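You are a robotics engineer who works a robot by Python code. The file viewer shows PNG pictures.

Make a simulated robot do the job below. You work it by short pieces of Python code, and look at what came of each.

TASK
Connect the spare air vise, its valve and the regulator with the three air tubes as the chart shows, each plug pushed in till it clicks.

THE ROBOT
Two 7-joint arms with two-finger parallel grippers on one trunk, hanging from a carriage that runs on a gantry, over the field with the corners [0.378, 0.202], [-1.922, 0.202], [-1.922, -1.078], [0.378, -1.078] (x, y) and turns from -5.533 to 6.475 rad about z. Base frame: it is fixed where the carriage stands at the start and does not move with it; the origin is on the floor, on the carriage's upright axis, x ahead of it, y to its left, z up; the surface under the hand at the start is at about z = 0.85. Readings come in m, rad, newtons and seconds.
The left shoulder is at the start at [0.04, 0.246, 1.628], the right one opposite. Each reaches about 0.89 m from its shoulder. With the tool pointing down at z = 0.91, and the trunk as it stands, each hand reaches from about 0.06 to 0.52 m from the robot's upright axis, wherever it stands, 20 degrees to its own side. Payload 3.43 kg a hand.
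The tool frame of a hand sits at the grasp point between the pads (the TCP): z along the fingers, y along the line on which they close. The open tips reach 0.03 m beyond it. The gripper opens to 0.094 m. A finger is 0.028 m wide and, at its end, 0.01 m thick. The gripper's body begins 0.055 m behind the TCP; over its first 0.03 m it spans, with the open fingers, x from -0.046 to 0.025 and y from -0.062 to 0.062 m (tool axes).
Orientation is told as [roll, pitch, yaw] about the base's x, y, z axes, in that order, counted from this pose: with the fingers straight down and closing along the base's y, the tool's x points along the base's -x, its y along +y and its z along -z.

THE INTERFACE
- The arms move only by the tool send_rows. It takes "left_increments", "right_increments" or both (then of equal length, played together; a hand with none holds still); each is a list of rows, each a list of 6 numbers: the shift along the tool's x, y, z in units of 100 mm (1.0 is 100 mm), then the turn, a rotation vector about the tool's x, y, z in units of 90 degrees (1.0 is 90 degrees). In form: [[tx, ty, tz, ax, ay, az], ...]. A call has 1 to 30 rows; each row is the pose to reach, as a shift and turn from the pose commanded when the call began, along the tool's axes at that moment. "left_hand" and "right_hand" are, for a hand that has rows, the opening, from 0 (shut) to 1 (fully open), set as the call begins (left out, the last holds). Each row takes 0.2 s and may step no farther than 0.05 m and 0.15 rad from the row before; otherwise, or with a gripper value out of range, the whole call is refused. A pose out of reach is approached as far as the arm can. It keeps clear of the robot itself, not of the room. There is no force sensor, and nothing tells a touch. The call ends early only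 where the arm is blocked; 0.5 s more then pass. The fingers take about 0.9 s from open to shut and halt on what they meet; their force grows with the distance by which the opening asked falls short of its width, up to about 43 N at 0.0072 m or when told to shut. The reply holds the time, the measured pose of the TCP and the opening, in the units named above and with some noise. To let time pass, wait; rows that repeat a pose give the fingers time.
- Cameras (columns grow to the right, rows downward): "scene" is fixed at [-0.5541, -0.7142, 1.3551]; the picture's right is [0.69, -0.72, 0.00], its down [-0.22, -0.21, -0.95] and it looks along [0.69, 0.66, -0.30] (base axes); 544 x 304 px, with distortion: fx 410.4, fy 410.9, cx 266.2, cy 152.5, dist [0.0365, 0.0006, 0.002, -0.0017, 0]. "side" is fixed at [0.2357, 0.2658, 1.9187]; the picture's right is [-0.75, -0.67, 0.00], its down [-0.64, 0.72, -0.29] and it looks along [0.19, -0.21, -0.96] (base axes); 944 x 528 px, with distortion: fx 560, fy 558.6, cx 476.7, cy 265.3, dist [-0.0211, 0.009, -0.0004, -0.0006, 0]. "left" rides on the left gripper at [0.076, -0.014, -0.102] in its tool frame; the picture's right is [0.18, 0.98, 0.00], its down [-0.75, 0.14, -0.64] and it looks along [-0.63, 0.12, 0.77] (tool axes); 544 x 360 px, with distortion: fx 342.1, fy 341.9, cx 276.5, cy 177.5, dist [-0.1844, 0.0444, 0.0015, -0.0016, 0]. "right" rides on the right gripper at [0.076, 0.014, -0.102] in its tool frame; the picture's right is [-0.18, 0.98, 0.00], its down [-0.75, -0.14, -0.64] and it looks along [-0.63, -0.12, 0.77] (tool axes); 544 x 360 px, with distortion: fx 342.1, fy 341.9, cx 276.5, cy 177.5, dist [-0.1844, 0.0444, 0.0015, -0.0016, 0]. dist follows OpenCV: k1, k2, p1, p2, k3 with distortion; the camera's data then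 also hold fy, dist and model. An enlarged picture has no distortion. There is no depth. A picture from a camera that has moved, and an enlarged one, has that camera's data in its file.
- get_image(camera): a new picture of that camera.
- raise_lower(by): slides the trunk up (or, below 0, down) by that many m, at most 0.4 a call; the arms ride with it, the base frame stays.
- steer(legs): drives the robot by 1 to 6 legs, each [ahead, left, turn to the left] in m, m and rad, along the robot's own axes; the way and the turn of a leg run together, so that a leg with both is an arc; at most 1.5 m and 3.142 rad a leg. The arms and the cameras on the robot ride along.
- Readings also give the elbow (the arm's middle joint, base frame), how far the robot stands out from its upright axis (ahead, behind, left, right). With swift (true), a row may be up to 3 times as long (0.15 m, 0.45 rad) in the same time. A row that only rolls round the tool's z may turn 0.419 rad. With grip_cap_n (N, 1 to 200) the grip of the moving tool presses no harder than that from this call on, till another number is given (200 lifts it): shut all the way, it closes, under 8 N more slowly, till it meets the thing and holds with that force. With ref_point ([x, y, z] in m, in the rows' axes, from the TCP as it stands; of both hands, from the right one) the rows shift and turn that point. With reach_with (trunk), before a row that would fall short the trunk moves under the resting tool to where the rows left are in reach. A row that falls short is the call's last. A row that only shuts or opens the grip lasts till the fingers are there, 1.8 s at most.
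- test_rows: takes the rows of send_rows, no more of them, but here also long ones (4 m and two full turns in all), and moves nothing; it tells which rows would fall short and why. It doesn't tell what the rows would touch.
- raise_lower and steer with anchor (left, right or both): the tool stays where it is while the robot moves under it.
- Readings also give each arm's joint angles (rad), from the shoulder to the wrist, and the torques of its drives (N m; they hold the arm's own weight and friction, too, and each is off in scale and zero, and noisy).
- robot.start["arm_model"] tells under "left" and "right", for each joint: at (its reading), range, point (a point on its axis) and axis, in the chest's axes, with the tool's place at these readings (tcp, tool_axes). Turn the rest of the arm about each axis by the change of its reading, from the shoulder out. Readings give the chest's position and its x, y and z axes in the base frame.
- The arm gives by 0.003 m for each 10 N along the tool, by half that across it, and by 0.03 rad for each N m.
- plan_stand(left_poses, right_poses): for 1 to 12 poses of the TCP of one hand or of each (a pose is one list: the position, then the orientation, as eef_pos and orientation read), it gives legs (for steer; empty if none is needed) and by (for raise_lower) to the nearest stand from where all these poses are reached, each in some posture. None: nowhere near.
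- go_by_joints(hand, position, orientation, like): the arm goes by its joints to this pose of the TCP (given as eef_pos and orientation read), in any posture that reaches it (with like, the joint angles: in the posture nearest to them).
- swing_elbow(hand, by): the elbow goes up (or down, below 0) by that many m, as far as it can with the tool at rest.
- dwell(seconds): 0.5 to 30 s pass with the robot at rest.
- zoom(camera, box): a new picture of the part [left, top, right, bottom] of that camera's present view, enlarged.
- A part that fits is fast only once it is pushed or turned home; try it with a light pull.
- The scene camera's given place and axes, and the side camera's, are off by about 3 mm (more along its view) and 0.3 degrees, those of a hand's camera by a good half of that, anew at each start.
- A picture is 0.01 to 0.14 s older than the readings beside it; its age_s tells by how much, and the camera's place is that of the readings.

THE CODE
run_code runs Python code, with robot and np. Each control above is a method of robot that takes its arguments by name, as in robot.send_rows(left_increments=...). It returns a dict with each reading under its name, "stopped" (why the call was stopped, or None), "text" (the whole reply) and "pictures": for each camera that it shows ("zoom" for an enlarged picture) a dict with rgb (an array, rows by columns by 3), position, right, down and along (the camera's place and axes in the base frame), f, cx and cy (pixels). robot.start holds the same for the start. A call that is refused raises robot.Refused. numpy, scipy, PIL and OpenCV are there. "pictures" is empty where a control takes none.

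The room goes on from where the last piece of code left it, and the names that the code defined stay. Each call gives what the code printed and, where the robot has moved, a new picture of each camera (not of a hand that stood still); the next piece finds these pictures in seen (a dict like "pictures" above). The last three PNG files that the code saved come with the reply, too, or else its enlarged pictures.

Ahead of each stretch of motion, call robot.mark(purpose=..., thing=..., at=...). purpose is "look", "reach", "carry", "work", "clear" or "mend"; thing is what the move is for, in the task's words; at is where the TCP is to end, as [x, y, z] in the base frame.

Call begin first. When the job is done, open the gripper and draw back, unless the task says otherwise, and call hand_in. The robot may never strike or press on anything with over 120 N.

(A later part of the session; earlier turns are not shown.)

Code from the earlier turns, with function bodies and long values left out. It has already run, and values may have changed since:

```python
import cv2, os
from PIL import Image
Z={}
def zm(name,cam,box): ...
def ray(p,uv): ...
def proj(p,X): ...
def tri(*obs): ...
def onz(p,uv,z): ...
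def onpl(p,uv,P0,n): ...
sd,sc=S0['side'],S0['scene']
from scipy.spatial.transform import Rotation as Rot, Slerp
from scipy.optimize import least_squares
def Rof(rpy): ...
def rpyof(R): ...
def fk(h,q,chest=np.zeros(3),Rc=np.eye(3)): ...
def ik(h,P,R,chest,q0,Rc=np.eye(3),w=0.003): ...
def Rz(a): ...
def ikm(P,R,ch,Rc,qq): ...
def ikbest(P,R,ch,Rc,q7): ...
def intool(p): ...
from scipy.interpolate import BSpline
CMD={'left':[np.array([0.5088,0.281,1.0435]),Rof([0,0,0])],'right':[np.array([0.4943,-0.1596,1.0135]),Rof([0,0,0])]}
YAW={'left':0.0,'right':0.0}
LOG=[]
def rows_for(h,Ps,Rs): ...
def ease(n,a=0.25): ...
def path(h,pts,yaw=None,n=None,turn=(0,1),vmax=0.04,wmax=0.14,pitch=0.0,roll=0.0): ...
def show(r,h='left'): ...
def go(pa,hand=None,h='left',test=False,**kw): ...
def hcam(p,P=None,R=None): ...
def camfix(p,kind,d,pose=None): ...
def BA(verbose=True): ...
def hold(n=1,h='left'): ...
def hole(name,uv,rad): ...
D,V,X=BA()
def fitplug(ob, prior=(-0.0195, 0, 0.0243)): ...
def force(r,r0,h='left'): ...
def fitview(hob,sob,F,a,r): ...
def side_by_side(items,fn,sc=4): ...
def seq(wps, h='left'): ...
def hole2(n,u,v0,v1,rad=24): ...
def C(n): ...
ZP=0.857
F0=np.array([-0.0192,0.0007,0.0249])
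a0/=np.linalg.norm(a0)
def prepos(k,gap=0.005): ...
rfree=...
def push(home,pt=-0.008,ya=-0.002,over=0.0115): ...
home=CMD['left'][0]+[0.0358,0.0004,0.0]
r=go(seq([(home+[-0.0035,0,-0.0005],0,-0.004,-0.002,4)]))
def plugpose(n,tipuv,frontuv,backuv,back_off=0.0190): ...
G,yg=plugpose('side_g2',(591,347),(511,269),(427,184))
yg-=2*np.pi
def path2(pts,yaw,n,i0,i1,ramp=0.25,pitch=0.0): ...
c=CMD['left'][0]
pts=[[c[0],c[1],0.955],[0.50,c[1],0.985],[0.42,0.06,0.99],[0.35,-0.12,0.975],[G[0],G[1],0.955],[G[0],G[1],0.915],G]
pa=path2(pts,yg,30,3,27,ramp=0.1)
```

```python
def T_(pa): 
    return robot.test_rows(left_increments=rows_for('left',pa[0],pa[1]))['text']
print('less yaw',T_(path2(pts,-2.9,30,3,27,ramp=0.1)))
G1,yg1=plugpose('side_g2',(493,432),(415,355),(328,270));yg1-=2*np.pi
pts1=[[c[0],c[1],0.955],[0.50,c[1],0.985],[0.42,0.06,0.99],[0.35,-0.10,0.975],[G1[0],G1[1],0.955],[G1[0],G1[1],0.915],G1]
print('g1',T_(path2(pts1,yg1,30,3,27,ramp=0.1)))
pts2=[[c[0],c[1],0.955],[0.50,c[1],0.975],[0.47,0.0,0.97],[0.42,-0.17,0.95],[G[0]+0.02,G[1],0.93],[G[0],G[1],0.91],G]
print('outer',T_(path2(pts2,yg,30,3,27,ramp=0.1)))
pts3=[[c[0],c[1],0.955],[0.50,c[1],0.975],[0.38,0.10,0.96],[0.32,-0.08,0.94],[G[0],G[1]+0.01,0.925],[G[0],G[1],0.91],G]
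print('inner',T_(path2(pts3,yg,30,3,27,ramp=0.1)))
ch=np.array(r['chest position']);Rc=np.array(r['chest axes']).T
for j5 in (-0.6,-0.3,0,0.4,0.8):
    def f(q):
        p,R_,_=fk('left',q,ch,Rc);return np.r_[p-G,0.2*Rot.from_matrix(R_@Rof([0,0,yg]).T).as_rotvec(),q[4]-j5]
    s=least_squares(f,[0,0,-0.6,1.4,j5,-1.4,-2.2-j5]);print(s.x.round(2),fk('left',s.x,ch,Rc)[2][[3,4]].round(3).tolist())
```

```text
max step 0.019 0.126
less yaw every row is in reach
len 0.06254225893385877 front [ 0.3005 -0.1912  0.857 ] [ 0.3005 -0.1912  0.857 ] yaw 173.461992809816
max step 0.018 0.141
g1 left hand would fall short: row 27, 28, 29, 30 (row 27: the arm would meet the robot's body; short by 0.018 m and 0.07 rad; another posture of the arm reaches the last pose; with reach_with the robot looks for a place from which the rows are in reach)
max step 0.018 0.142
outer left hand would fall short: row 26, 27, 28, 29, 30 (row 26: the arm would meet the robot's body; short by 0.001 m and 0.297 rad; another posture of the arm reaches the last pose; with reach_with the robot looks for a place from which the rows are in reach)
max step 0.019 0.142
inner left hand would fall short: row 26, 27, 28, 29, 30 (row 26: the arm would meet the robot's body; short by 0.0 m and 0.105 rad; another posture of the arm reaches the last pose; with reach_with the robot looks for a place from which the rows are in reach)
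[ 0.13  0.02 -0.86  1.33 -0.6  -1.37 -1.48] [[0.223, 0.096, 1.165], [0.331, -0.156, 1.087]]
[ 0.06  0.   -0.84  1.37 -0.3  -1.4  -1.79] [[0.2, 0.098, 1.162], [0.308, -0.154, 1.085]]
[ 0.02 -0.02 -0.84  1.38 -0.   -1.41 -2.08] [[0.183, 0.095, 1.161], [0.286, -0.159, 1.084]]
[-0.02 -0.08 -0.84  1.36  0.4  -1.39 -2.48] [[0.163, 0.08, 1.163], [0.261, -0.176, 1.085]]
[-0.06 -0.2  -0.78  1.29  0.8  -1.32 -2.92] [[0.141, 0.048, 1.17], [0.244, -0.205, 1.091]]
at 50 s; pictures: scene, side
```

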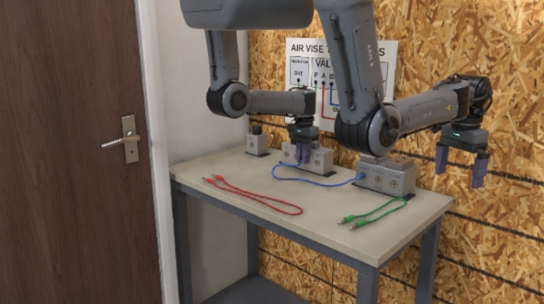

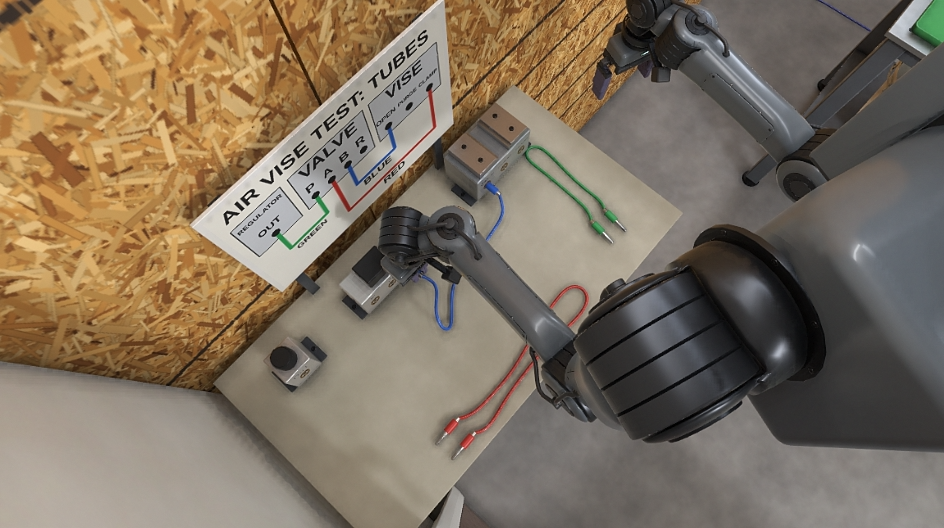

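```python
robot.mark(purpose='clear',thing='blue air tube, plug in B',at=[0.49,0.118,0.985])
c=CMD['left'][0].copy();e=rpyof(CMD['left'][1])
r=go(seq([(c,e[0],e[1],e[2],1),(c+[0,0,0.012],0,0,0,1),(c+[-0.004,0,0.04],0,0,0,1),(np.array([0.495,0.119,0.98]),0,0,-0.05,1),(np.array([0.488,0.116,0.987]),0,0,-0.10,1)]),hand=0.32)
q_now=np.array(r['left_joint angles'])
Pg=np.array([G[0],G[1],0.945])
def f(q):
    p,R_,_=fk('left',q,ch,Rc);return np.r_[p-Pg,0.2*Rot.from_matrix(R_@Rof([0,0,yg]).T).as_rotvec(),q[4]+0.4]
qg=least_squares(f,[0,0,-0.6,1.4,-0.4,-1.4,-1.7]).x;print(qg)
for t in np.linspace(0,1,11):
    p,R_,pp=fk('left',q_now+(qg-q_now)*t,ch,Rc);print(p,rpyof(R_).round(2),pp[3].round(2))
qr=np.array(r['right_joint angles']);print(fk('right',qr,ch,Rc)[2][3:].round(3))
```

```text
t 52.9 stopped None pos [0.4885 0.1168 0.9874] err mm [0.5 0.8 0.4] ori [0.005, 0.002, -0.094] w 0.0303
  q [-0.171, 0.168, -0.04, 1.861, 0.935, -1.761, -0.609] tau [10.58, 2.1, 1.66, 6.55, -0.14, -0.08, -0.26] elbow [0.1643, 0.196, 1.1601] chest [0.0445, -0.0838, 1.4976]
[ 0.0045 -0.0143 -0.7544  1.5733 -0.4    -1.5883 -1.7676]
[0.4893 0.1176 0.9893] [ 0.01  0.   -0.1 ] [0.16 0.19 1.16]
[0.4861 0.0804 0.9794] [ 0.01  0.03 -0.41] [0.16 0.18 1.16]
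[0.4802 0.0422 0.9709] [-0.    0.05 -0.72] [0.17 0.17 1.16]
[0.4714 0.0033 0.9636] [-0.02  0.06 -1.04] [0.17 0.17 1.16]
[ 0.4592 -0.0357  0.9577] [-0.03  0.05 -1.35] [0.17 0.16 1.16]
[ 0.4435 -0.0741  0.9531] [-0.04  0.05 -1.67] [0.17 0.15 1.16]
[ 0.4242 -0.1112  0.9497] [-0.04  0.03 -1.99] [0.17 0.14 1.16]
[ 0.4014 -0.1461  0.9474] [-0.04  0.02 -2.31] [0.18 0.13 1.16]
[ 0.3752 -0.1782  0.946 ] [-0.03  0.01 -2.63] [0.18 0.12 1.16]
[ 0.3462 -0.2067  0.9453] [-0.01 -0.   -2.95] [0.18 0.11 1.16]
[ 0.3148 -0.2308  0.945 ] [-0.    0.    3.01] [0.18 0.1  1.16]
[[ 0.1   -0.347  1.174]
 [ 0.381 -0.388  1.191]
 [ 0.457 -0.403  1.204]
 [ 0.457 -0.403  1.149]]
at 53 s; pictures: scene, left, side
```

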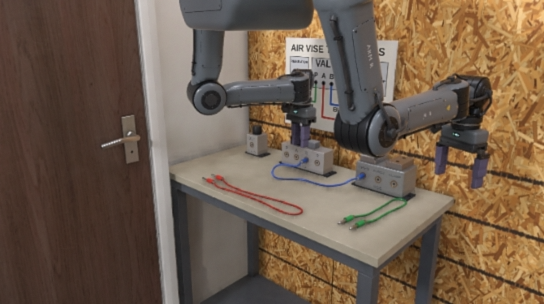

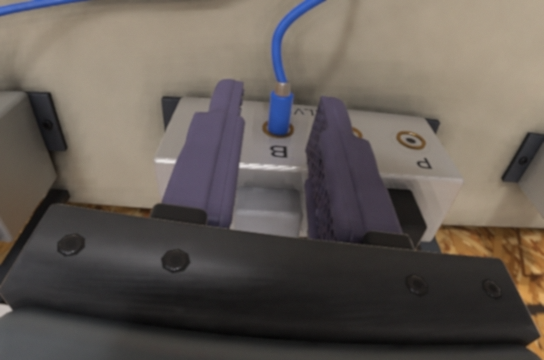

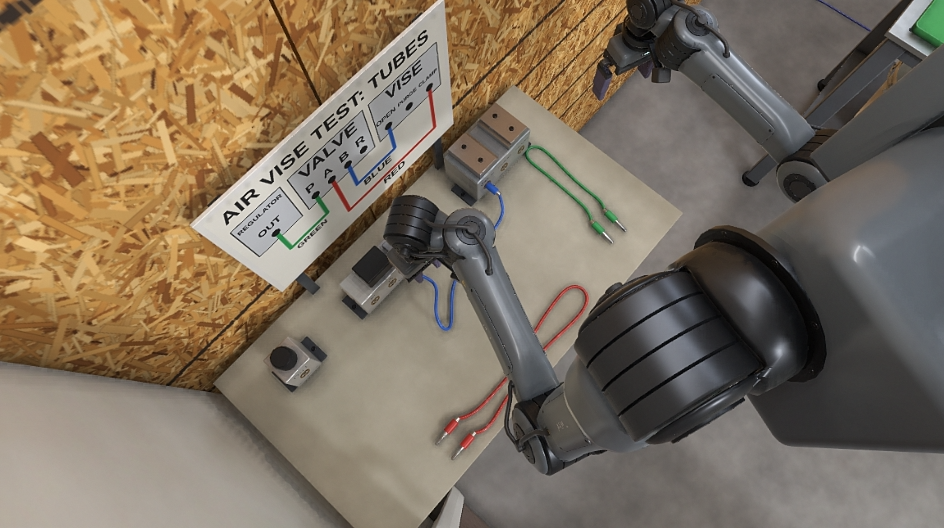

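```python
robot.mark(purpose='reach',thing='green air tube, first plug',at=list(G))
Pg=np.array([G[0],G[1],0.935]);qg=least_squares(f,qg).x
r=robot.go_by_joints(hand='left',position=list(map(float,Pg)),orientation=[0.0,0.0,float(yg+2*np.pi)],like=list(map(float,qg)))
CMD['left']=[Pg.copy(),Rof([0,0,yg])];YAW['left']=yg;show(r)
if not r['stopped'] and np.linalg.norm(np.array(r['left_eef_pos'])-Pg)<0.003:
    r=go(path('left',[G],n=5))
    zm('L28','left',[200,60,380,230]);
```

```text
t 55.3 stopped None pos [ 0.3154 -0.2304  0.9339] err mm [ 0.6  0.4 -1.1] ori [-0.005, 0.0, 3.008] w 0.0303
  q [0.014, -0.007, -0.78, 1.546, -0.321, -1.566, -1.827] tau [10.12, -6.28, 0.69, 7.04, -0.16, -0.06, -0.34] elbow [0.183, 0.1029, 1.1594] chest [0.0446, -0.0839, 1.4976]
t 56.7 stopped None pos [ 0.3136 -0.2291  0.8809] err mm [-1.2  1.7 -0.3] ori [-0.005, -0.001, 3.013] w 0.0303
  q [0.063, 0.003, -0.834, 1.368, -0.298, -1.405, -1.794] tau [11.29, -5.48, 0.75, 7.01, -0.05, 0.03, -0.17] elbow [0.1974, 0.095, 1.164] chest [0.0445, -0.0838, 1.4976]
L28 {'position': array([ 0.3915, -0.2262,  0.9841]), 'right': array([ 0.0563, -0.9984, -0.0033]), 'down': array([-0.7647, -0.0453,  0.6428]), 'along': array([-0.6419, -0.0337, -0.7659]), 'f': 694.8, 'cx': 242.2, 'cy': 249.3, 'age_s': 0.024} (358, 544, 3)
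at 57 s; pictures: scene, left, side, 171_zoom.png
```

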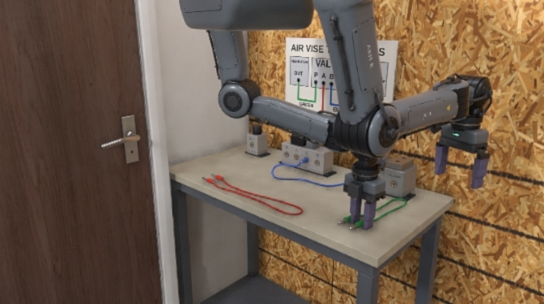

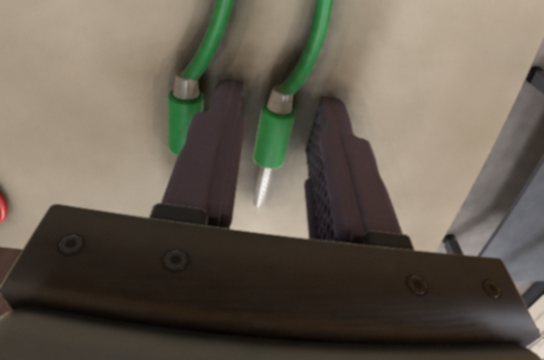

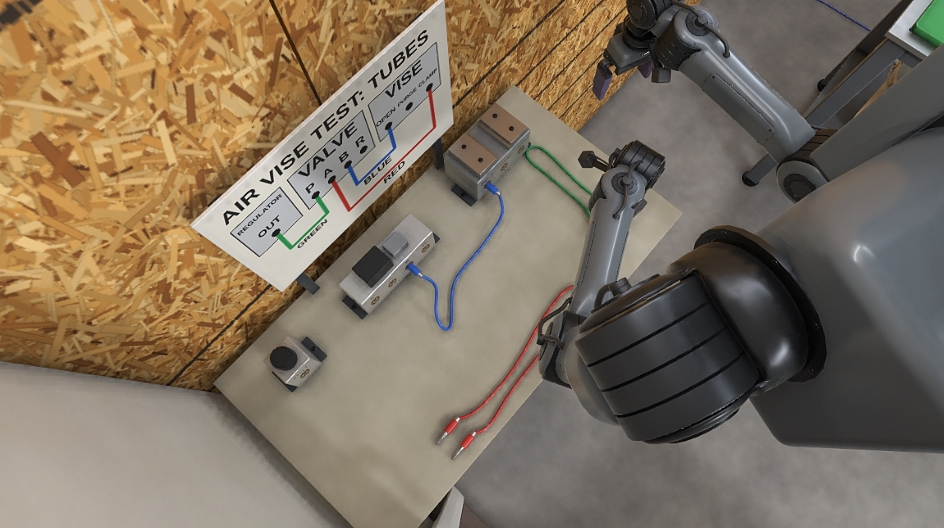

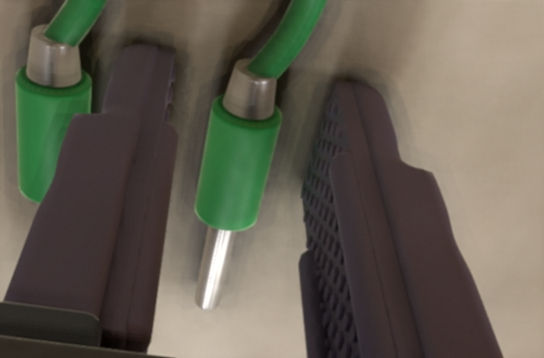

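```python
r=go(hold(1),hand=0.0)
pre=prepos('OUT');print(pre)
pts=[[G[0],G[1]+0.003,0.925],[0.32,-0.17,0.975],[0.335,0.0,0.99],[0.345,0.2,0.98],[0.36,0.36,0.95],[0.41,pre[1],0.922],[0.45,pre[1],pre[2]],pre]
pa=path2(pts,0.0,30,2,26,ramp=0.17);print(T_(pa))
```

```text
t 57.4 stopped None pos [ 0.3134 -0.2289  0.8808] err mm [-1.4  1.9 -0.4] ori [-0.005, -0.001, 3.015] w 0.0126
  q [0.063, 0.003, -0.836, 1.368, -0.298, -1.405, -1.794] tau [11.7, -6.02, 0.42, 6.72, -0.1, -0.04, -0.23] elbow [0.1974, 0.095, 1.164] chest [0.0445, -0.0838, 1.4976]
[0.4787 0.3954 0.9202]
max step 0.031 0.142
left hand would fall short: row 25, 26, 27, 28, 29, 30 (row 25: joint 7 at its end (1 is at the shoulder); short by 0.006 m and 1.344 rad; another posture of the arm reaches the last pose; with reach_with the robot looks for a place from which the rows are in reach)
at 57 s; pictures: scene, left, side
```

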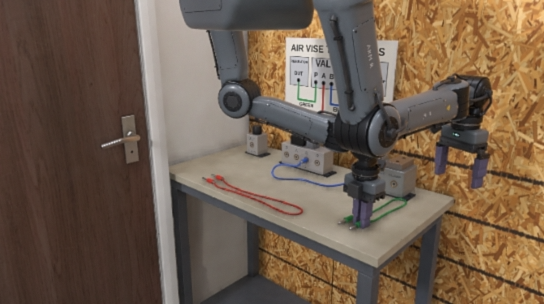

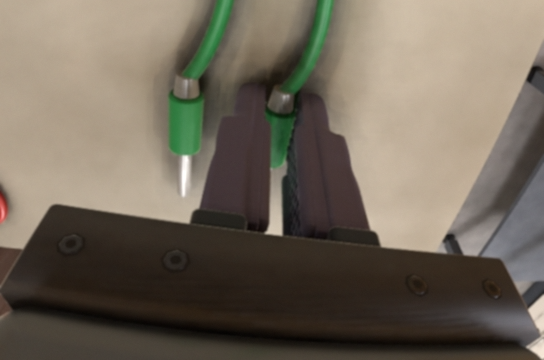

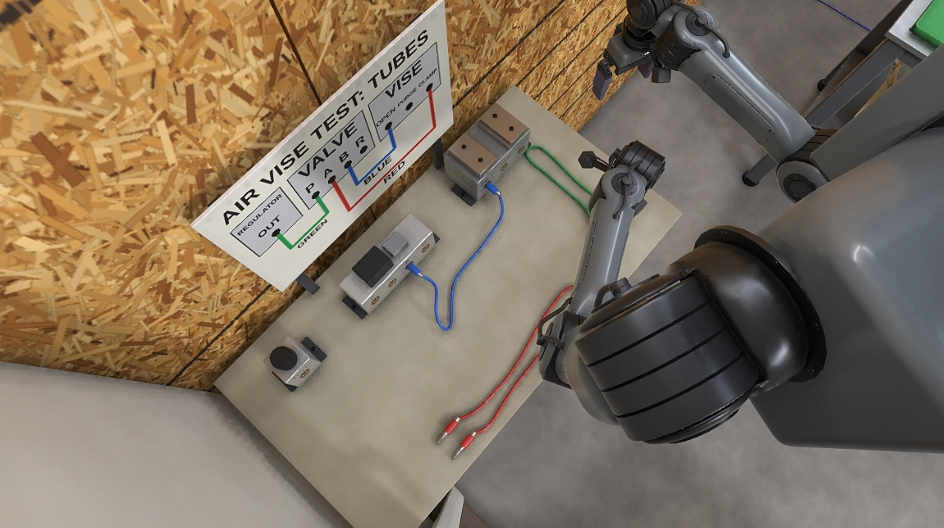

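```python
def rows_for(h,Ps,Rs):
    P0,Rr=CMD[h];out=[];prev=np.zeros(3)
    for P,R in zip(Ps,Rs):
        v=Rot.from_matrix(Rr.T@R).as_rotvec();n=np.linalg.norm(v)
        if n>1e-6:
            v2=v/n*(n-2*np.pi)
            if np.linalg.norm(v2-prev)<np.linalg.norm(v-prev): v=v2
        prev=v;out.append(list(map(float,np.r_[Rr.T@(P-P0)/0.1,v/(np.pi/2)])))
    return out
print(np.array(rows_for('left',pa[0],pa[1]))[22:28]);print(T_(pa))
```

```text
[[-0.2072 -5.7768 -0.6743 -0.     -0.     -1.8551]
 [-0.0986 -6.0456 -0.5757 -0.     -0.     -1.9456]
 [ 0.1082 -6.2435 -0.4707 -0.     -0.     -2.0361]
 [ 0.3532 -6.3412 -0.4121 -0.     -0.     -2.0813]
 [ 0.5591 -6.3831 -0.3946 -0.     -0.     -2.0813]
 [ 0.7083 -6.4046 -0.3906 -0.     -0.     -2.0813]]
every row is in reach
at 57 s; pictures: scene, side
```

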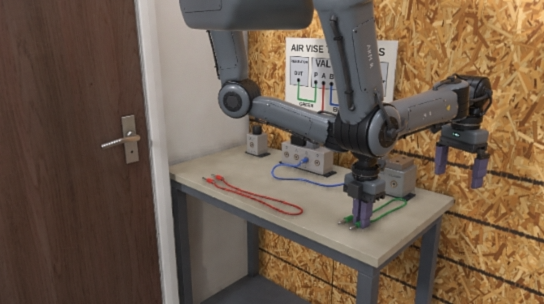

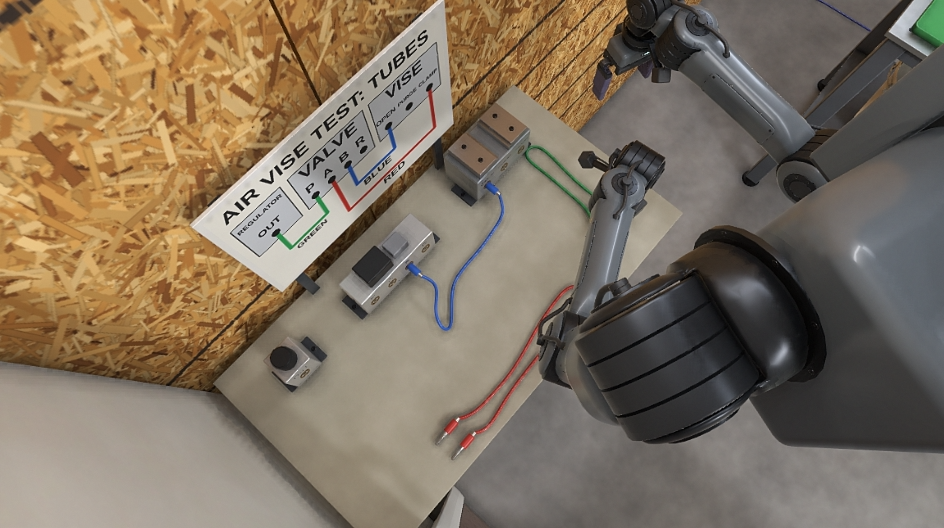

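```python
pre=prepos('OUT',0.008);pts[-1]=pre
robot.mark(purpose='carry',thing='green air tube, plug to regulator port OUT',at=list(pre))
r=go(path2(pts,0.0,30,2,26,ramp=0.17));rfree=r
print(proj(sc,X['OUT']))
zm('sc29','scene',[230,132,270,157]);zm('L29','left',[150,70,410,250]);
```

```text
max step 0.031 0.142
t 64.9 stopped None pos [0.4733 0.3938 0.9185] err mm [-2.4 -1.6 -1.7] ori [-0.002, 0.003, -0.004] w 0.0125
  q [0.173, 0.068, 0.991, 1.349, 1.011, -1.445, -1.651] tau [10.91, 7.64, -0.58, 6.57, -0.02, -0.09, -0.17] elbow [0.2529, 0.153, 1.1705] chest [0.0442, -0.0849, 1.4982]
[252.8825 144.8625]
sc29 {'position': array([-0.5541, -0.7142,  1.3551]), 'right': array([ 0.6905, -0.7233,  0.    ]), 'down': array([-0.2183, -0.2084, -0.9534]), 'along': array([ 0.6896,  0.6583, -0.3018]), 'f': 5042.7, 'cx': 470.7, 'cy': 251.4, 'age_s': 0.041} (307, 544, 3)
L29 {'position': array([0.4002, 0.3789, 1.0228]), 'right': array([-0.1791,  0.9838,  0.0003]), 'down': array([0.7552, 0.1373, 0.641 ]), 'along': array([ 0.6305,  0.1149, -0.7676]), 'f': 649.8, 'cx': 263.8, 'cy': 215.3, 'age_s': 0.034} (358, 544, 3)
at 65 s; pictures: scene, left, side, 179_zoom.png, 180_zoom.png
```

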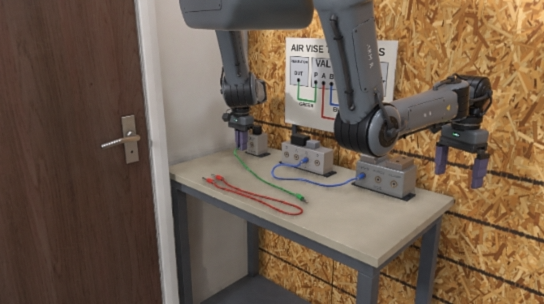

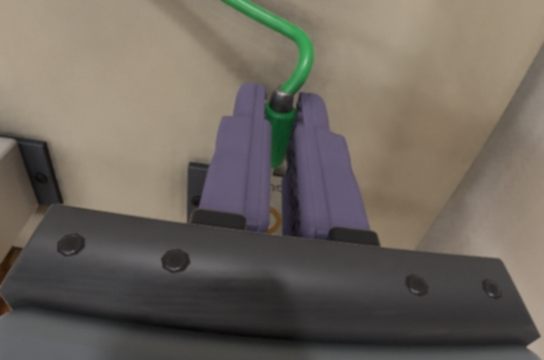

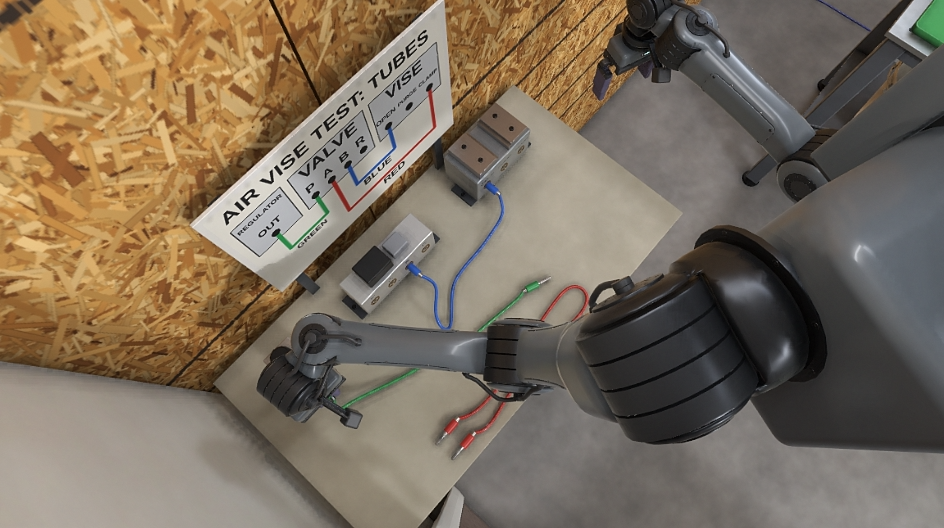

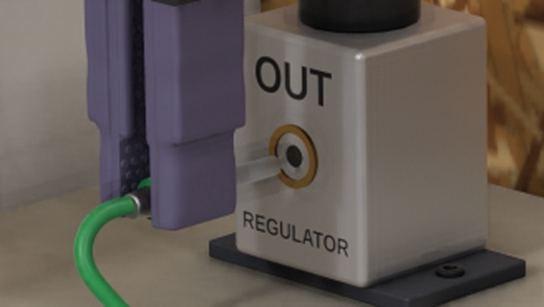

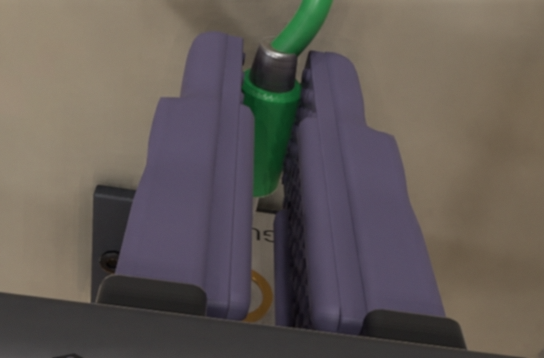

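```python
zm('L29b','left',[245,180,315,240]);
def ringpts(k,rad,h=0.0012,n=120):
    t=np.linspace(0,2*np.pi,n);return X[k]+np.c_[-h*np.ones(n),rad*np.cos(t),rad*np.sin(t)]
def overlay(n,k,P,R,fn,sc=1,extra=()):
    cam=camfix(Z[n],'left',D['left'],(P,R));im=cv2.resize(Z[n]['rgb'],None,fx=sc,fy=sc,interpolation=cv2.INTER_CUBIC).copy()
    for rad in(0.0084,0.011):
        for p in ringpts(k,rad): 
            uv=(proj(cam,p)+.5)*sc-.5;cv2.circle(im,tuple(int(round(c)) for c in uv),0,(0,255,255),-1)
    Image.fromarray(im).save(fn)
r25=[l[2] for l in LOG if abs(l[2]['time']-46.9)<0.05][0]
P25,R25=np.array(r25['left_eef_pos'])+[-0.0001,-0.001,0.0007],Rof([0.0039,0.0039,0.0018])
overlay('L25','R',P25,R25,'o1.png',2)
overlay('L29b','OUT',np.array(r['left_eef_pos']),Rof(r['left_orientation']),'o2.png',1)
side_by_side([('sc29',(235,115,325,205)),('sc29',(95,160,185,245))],'tip.png',5)
```

```text
L29b {'position': array([0.4002, 0.3789, 1.0228]), 'right': array([-0.1791,  0.9838,  0.0003]), 'down': array([0.7552, 0.1373, 0.641 ]), 'along': array([ 0.6305,  0.1149, -0.7676]), 'f': 2025.9, 'cx': 250.8, 'cy': -15.1, 'age_s': 0.034} (358, 544, 3)
at 65 s; pictures: o1.png, o2.png, tip.png
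```

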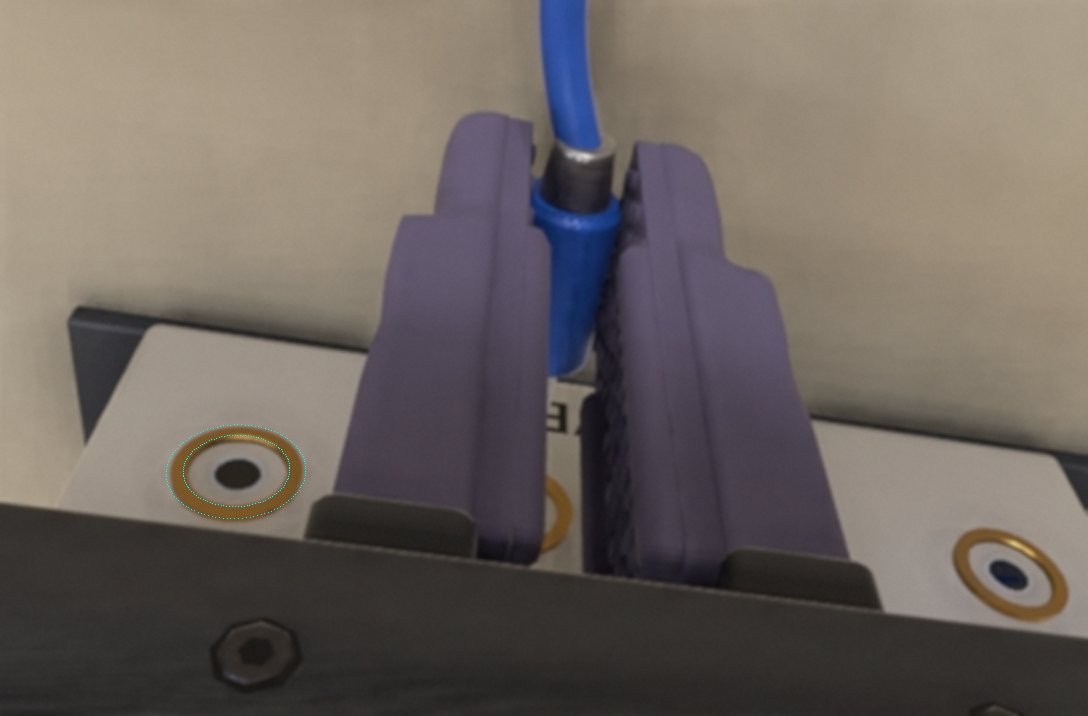

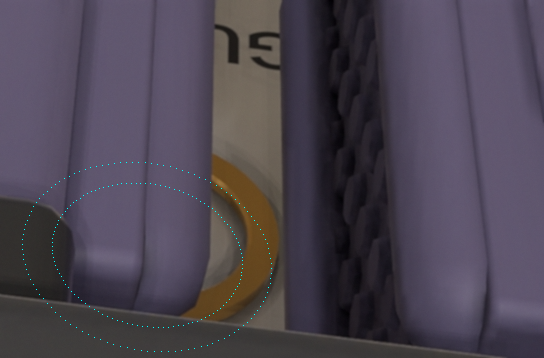

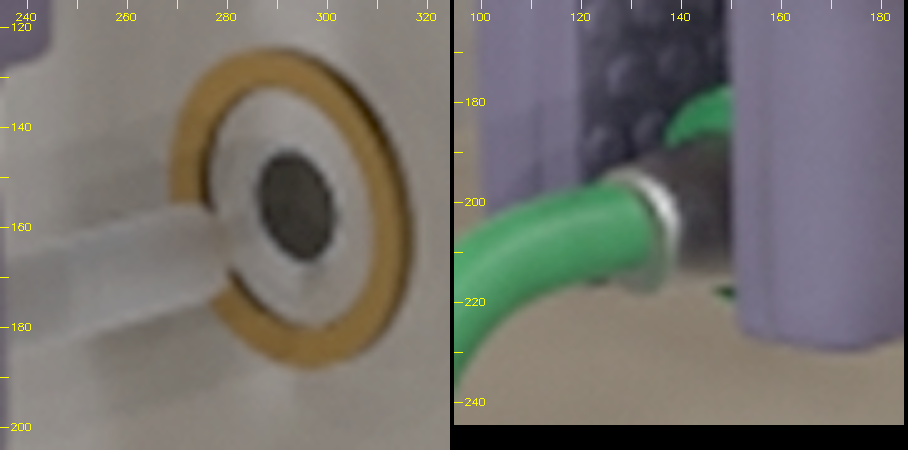

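```python
def ringfit(n,k,P,R,vis):
    cam=camfix(Z[n],'left',D['left'],(P,R));im=Z[n]['rgb'].astype(np.float32)
    im=cv2.GaussianBlur(im,(0,0),1.2);m=((im[...,0]-im[...,2])/(im[...,0]+10)>0.42).astype(np.float32)
    o=np.array([proj(cam,p) for p in ringpts(k,0.0109)]);i_=np.array([proj(cam,p) for p in ringpts(k,0.0083)])
    V_=np.zeros(m.shape,np.uint8);cv2.fillPoly(V_,[np.array(vis,np.int32)],1);best=None
    for du in range(-30,31):
        for dv in range(-45,46):
            M=np.zeros(m.shape,np.uint8);cv2.fillPoly(M,[np.round(o+[du,dv]).astype(np.int32)],1);cv2.fillPoly(M,[np.round(i_+[du,dv]).astype(np.int32)],0)
            e=(np.abs(M-m)*V_).sum()
            if best is None or e<best[0]: best=(e,du,dv)
    print('ring shift',best,(m*V_).sum());return proj(cam,X[k])+best[1:]
uv=ringfit('L29b','OUT',np.array(r['left_eef_pos']),Rof(r['left_orientation']),[(216,100),(280,100),(282,325),(198,312),(212,260)])
print(hole('sc29',(294,156),16),proj(C('sc29'),X['OUT']))
F=F0+[0.0006,0,0]
P,R=fitview([('L29b','OUT',uv,2.0)],[('sc29',0.034,(130,206),1.5),('sc29',-0.027,(273,165),1.5)],F,a0,r)
tip=P+R@(F+0.03*a0);print('tip-port mm',((tip-X['OUT'])*1000).round(1),'axis',R@a0)
```

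```text
ring shift (np.float32(749.0), 7, -27) 5734.0
(array([293.6544, 155.8772]), 272.5) [292.733  154.6778]
res [ 0.2  0.3  0.4 -0.5 -1.3  0.4  2.3 -0.2  1.  -0.  -0.4 -0.1] dP [ 2.3 -0.2  1. ] rpy [-0.002   0.0023 -0.0041]
tip-port mm [-8.7 -2.  -0.7] axis [ 1.     -0.0011 -0.0073]
at 65 s; pictures: none, as the robot has not moved
```

```python
home=CMD['left'][0]+[0.0397,0.0019,0.0001]
robot.mark(purpose='work',thing='green air tube, push plug into regulator port OUT',at=list(home))
pt,ya=-0.007,0.001
r=go(seq([(home-[0.035,0,0],0,pt,ya,2),(home-[0.029,0,0],0,pt,ya,2),(home-[0.014,0,0],0,pt,ya,3),(home+[0.005,0,0.0008],0,pt-0.006,ya,4),(home+[0.0125,0,0.002],0,pt-0.012,ya,2)]));print('force by hand',force(r,rfree))
zm('sc30','scene',[230,132,270,157]);zm('L30b','left',[245,140,315,200]);
print('nut at home',proj(C('sc30'),X['OUT']-[0.033,0,0]))
```

```text
t 67.8 stopped None pos [0.5165 0.3962 0.9193] err mm [-11.4  -1.1  -3. ] ori [-0.003, 0.003, 0.001] w 0.0125
  q [0.284, 0.14, 0.979, 1.196, 1.009, -1.386, -1.63] tau [29.29, 10.7, -4.34, 9.03, -2.05, 0.27, -0.07] elbow [0.2915, 0.1648, 1.1845] chest [0.042, -0.0845, 1.4979]
force by hand [19.9  2.4 -2.6]
sc30 {'position': array([-0.5541, -0.7142,  1.3551]), 'right': array([ 0.6905, -0.7233,  0.    ]), 'down': array([-0.2183, -0.2084, -0.9534]), 'along': array([ 0.6896,  0.6583, -0.3018]), 'f': 5042.7, 'cx': 470.7, 'cy': 251.4, 'age_s': 0.033} (307, 544, 3)
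L30b {'position': array([0.4393, 0.3815, 1.0224]), 'right': array([-0.1857,  0.9826, -0.0048]), 'down': array([0.7557, 0.1459, 0.6384]), 'along': array([ 0.6279,  0.1149, -0.7697]), 'f': 2032.5, 'cx': 250.7, 'cy': 224.1, 'age_s': 0.026} (358, 544, 3)
nut at home [218.5356 176.3284]
at 68 s; pictures: scene, right, left, side, 184_zoom.png, 185_zoom.png
```

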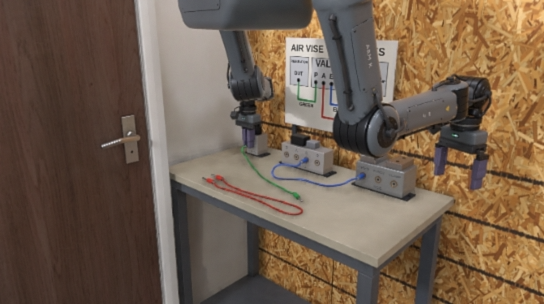

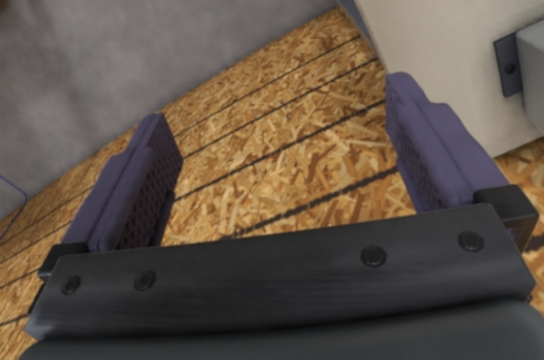

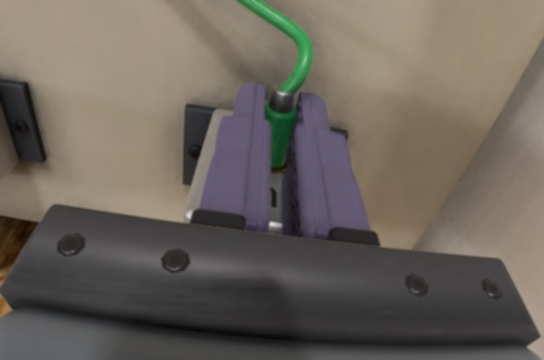

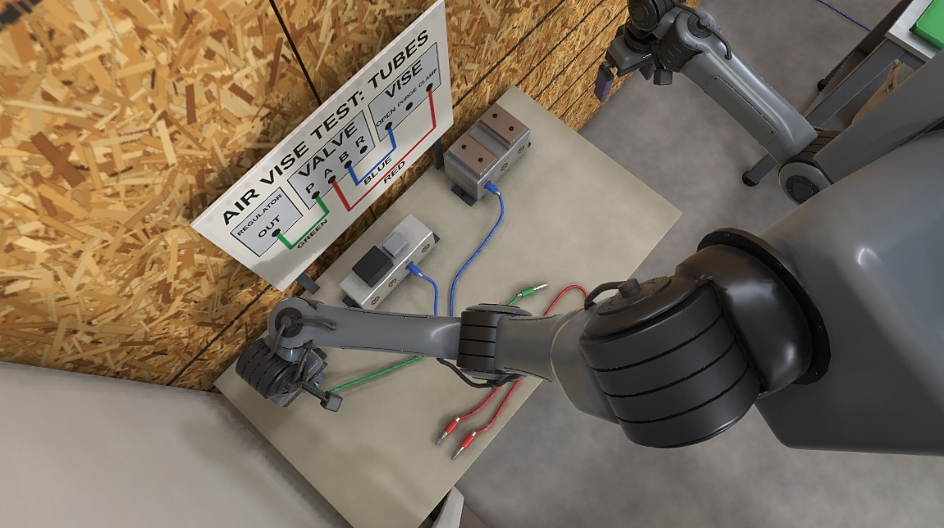

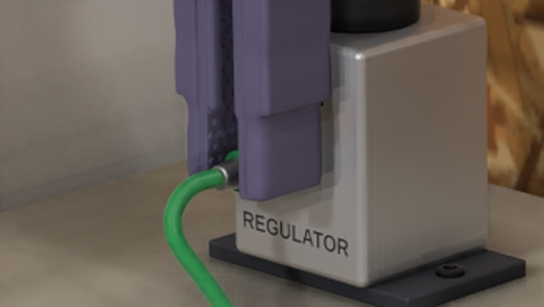

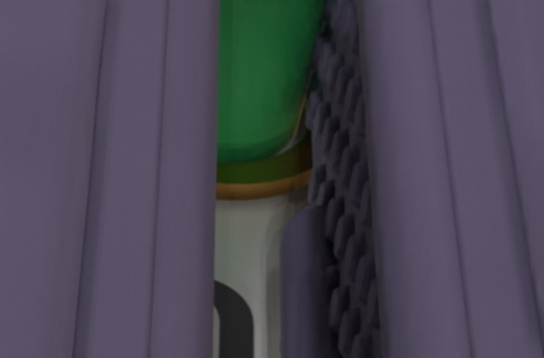

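```python
robot.mark(purpose='work',thing='green air tube, light pull on the plug in OUT',at=list(home))
r=go(seq([(home+[-0.0035,0,-0.0005],0,-0.004,0.001,4)]));print('force by hand',force(r,rfree))
zm('L31b','left',[245,140,315,200]);zm('side_g3','side',[475,255,595,325]);zm('sc_g3','scene',[265,178,325,213]);
```

```text
t 68.9 stopped None pos [0.5161 0.3961 0.919 ] err mm [ 4.2 -1.2 -0.8] ori [-0.001, -0.008, 0.002] w 0.0125
  q [0.271, 0.12, 1.0, 1.223, 0.993, -1.381, -1.634] tau [9.74, 7.83, 0.38, 6.02, 0.54, 0.0, -0.26] elbow [0.2876, 0.1636, 1.184] chest [0.0461, -0.0848, 1.499]
force by hand [-4.5  0.   1.4]
L31b {'position': array([0.4375, 0.3825, 1.0209]), 'right': array([-0.1824,  0.9832, -0.0035]), 'down': array([0.7483, 0.1411, 0.6482]), 'along': array([ 0.6379,  0.1155, -0.7615]), 'f': 2032.5, 'cx': 250.7, 'cy': 224.1, 'age_s': 0.039} (358, 544, 3)
side_g3 {'position': array([0.2357, 0.2658, 1.9187]), 'right': array([-0.7469, -0.665 ,  0.    ]), 'down': array([-0.6372,  0.7157, -0.2859]), 'along': array([ 0.1901, -0.2135, -0.9583]), 'f': 4163.8, 'cx': 37.9, 'cy': 77.0, 'age_s': 0.019} (523, 944, 3)
sc_g3 {'position': array([-0.5541, -0.7142,  1.3551]), 'right': array([ 0.6905, -0.7233,  0.    ]), 'down': array([-0.2183, -0.2084, -0.9534]), 'along': array([ 0.6896,  0.6583, -0.3018]), 'f': 3607.0, 'cx': 19.1, 'cy': -223.4, 'age_s': 0.047} (307, 544, 3)
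at 69 s; pictures: scene, right, side, 188_zoom.png, 189_zoom.png, 190_zoom.png
```

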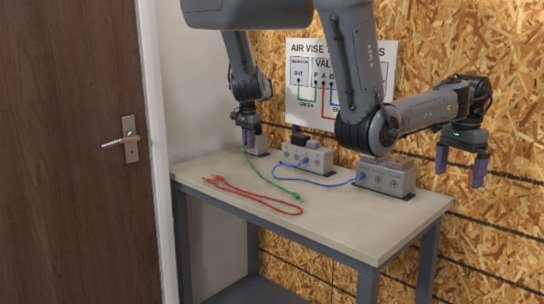

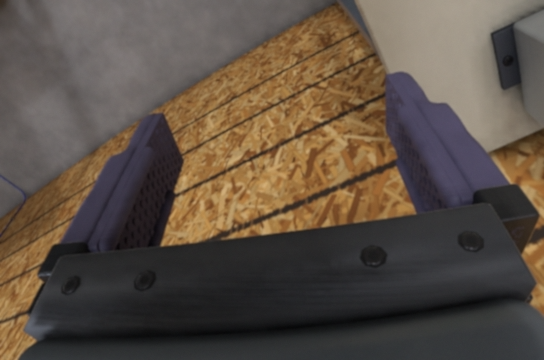

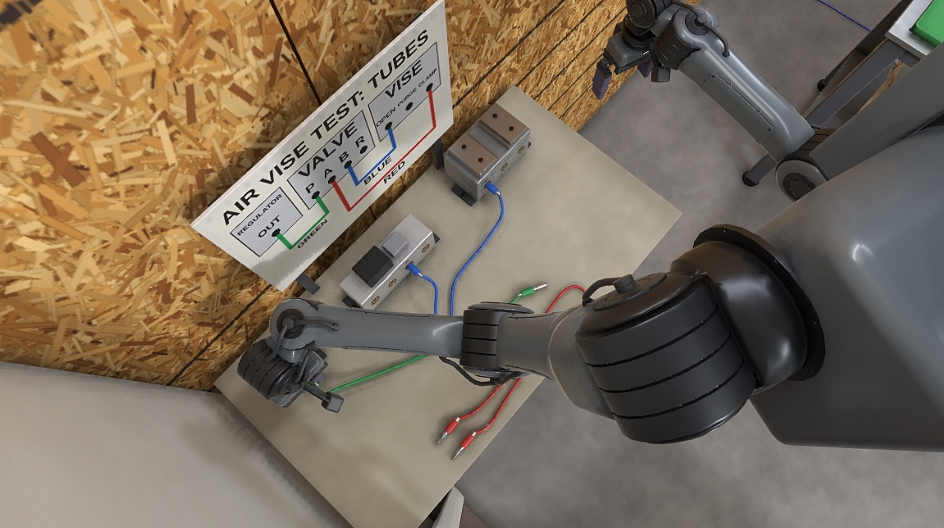

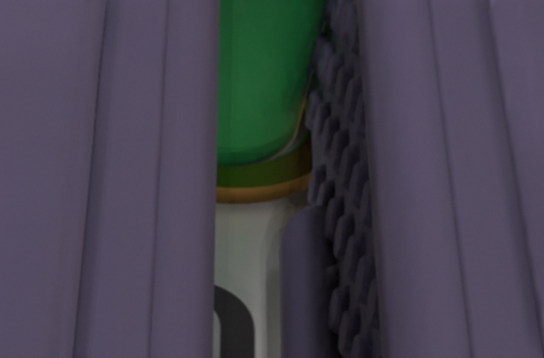

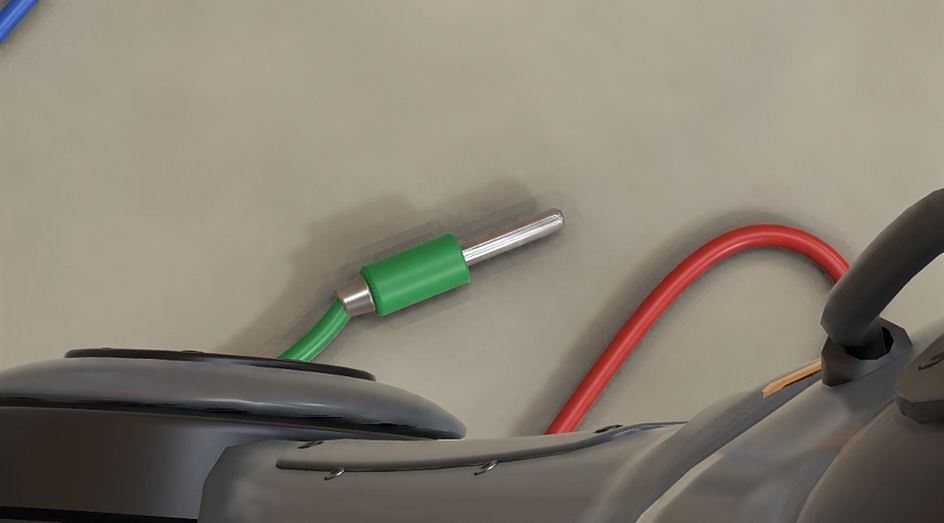

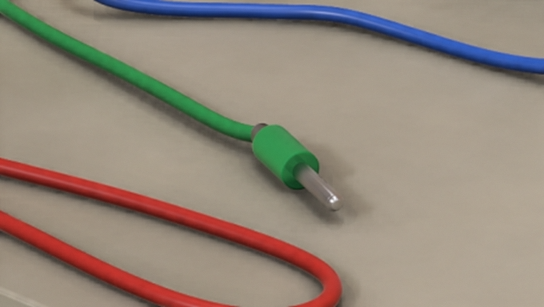

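```python
G,yg=plugpose('side_g3',(564,216),(462,259),(342,304));print(G,yg)
print(tri((C('side_g3'),(564,216)),(C('sc_g3'),(337,207))))
def release_then(pts,yaw,n,i0,i1,ramp=0.2):
    c=CMD['left'][0].copy();Rn=CMD['left'][1]
    Ps,Rs,ys=path2(pts,yaw,n,i0,i1,ramp=ramp)
    return np.r_[[c],Ps],[Rn]+Rs,np.r_[YAW['left'],ys]
c=CMD['left'][0]
pts=[[c[0]-0.001,c[1],0.955],[0.505,c[1]-0.003,0.985],[0.43,0.30,0.99],[0.39,0.12,0.98],[G[0],G[1],0.965],[G[0],G[1],0.92],G]
pa=release_then(pts,yg,22,3,18);print(np.c_[pa[0],pa[2]][[0,1,2,3,4,5,-6,-5,-4,-3,-2,-1]]);print(T_(pa))
```

```text
len 0.06359687909409018 front [ 0.3278 -0.0077  0.857 ] [ 0.3283 -0.0077  0.857 ] yaw -116.41243065459999
[0.3367 0.0094 0.8812] -2.0317802051723475
(array([ 0.3151, -0.0347,  0.8561]), [0.0001, 0.0001])
max step 0.031 0.145
[[ 0.5119  0.3973  0.9198  0.001 ]
 [ 0.5118  0.3973  0.9233  0.001 ]
 [ 0.5113  0.3972  0.9337  0.001 ]
 [ 0.5096  0.3961  0.9509  0.001 ]
 [ 0.5016  0.3881  0.9718 -0.0716]
 [ 0.4835  0.3665  0.9829 -0.2168]
 [ 0.3474  0.0315  0.9587 -1.9592]
 [ 0.3388  0.0137  0.9363 -2.0318]
 [ 0.337   0.0099  0.9124 -2.0318]
 [ 0.3367  0.0094  0.8951 -2.0318]
 [ 0.3367  0.0094  0.8847 -2.0318]
 [ 0.3367  0.0094  0.8812 -2.0318]]
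every row is in reach
at 69 s; pictures: scene, side
```

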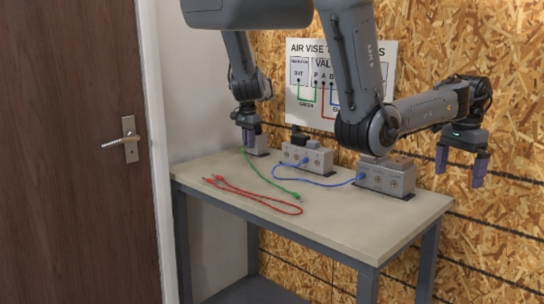

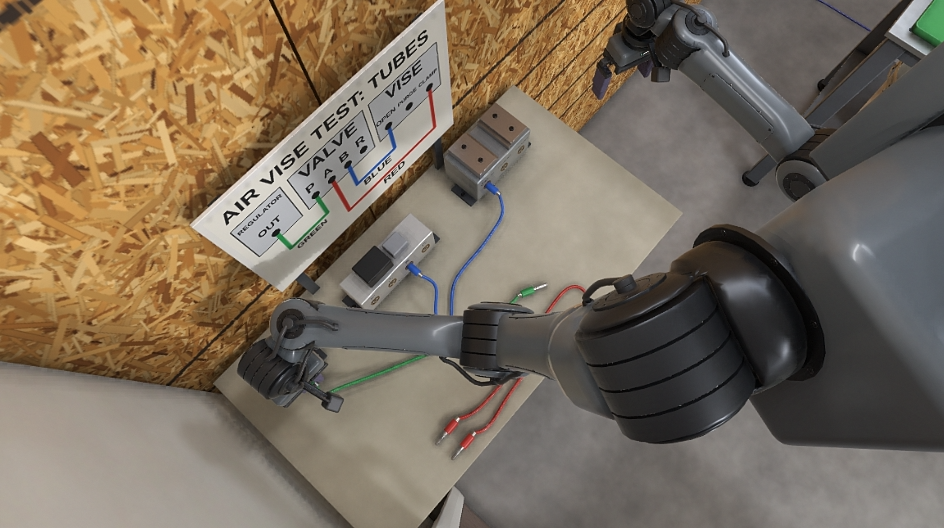

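```python
robot.mark(purpose='clear',thing='green air tube, plug in OUT',at=list(CMD['left'][0]))
r=go(hold(1),hand=0.32)
robot.mark(purpose='reach',thing='green air tube, second plug',at=list(G))
zm('L32','left',[215,85,335,200]);
if r['left_width']>0.025:
    r=go(path2(pts,yg,22,3,18,ramp=0.2))
    zm('L33','left',[200,60,380,230]);
```

```text
t 69.8 stopped None pos [0.5114 0.3975 0.9192] err mm [-0.5  0.2 -0.6] ori [-0.001, -0.008, 0.002] w 0.0302
  q [0.265, 0.115, 1.002, 1.236, 0.995, -1.386, -1.639] tau [13.83, 7.6, -1.08, 6.33, -0.15, -0.03, -0.21] elbow [0.2868, 0.1584, 1.1812] chest [0.0447, -0.0855, 1.4983]
L32 {'position': array([0.4335, 0.3813, 1.0207]), 'right': array([-0.1836,  0.983 , -0.0012]), 'down': array([0.7479, 0.1405, 0.6487]), 'along': array([ 0.6379,  0.1182, -0.761 ]), 'f': 1045.9, 'cx': 276.2, 'cy': 288.9, 'age_s': 0.037} (358, 544, 3)
max step 0.031 0.145
t 74.6 stopped None pos [0.3366 0.01   0.8808] err mm [-0.1  0.6 -0.4] ori [-0.002, -0.001, -2.027] w 0.0302
  q [-0.48, -0.051, -0.232, 1.806, 0.599, -1.306, -2.079] tau [1.97, -2.04, -0.39, 6.67, -0.14, 0.03, -0.25] elbow [0.0391, 0.1536, 1.1834] chest [0.0447, -0.0855, 1.4983]
L33 {'position': array([0.3574, 0.0842, 0.9844]), 'right': array([ 0.9636, -0.2674, -0.0021]), 'down': array([-0.2033, -0.7378,  0.6437]), 'along': array([-0.1736, -0.6198, -0.7653]), 'f': 694.8, 'cx': 242.2, 'cy': 249.3, 'age_s': 0.023} (358, 544, 3)
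at 75 s; pictures: scene, left, side, 195_zoom.png, 197_zoom.png
```

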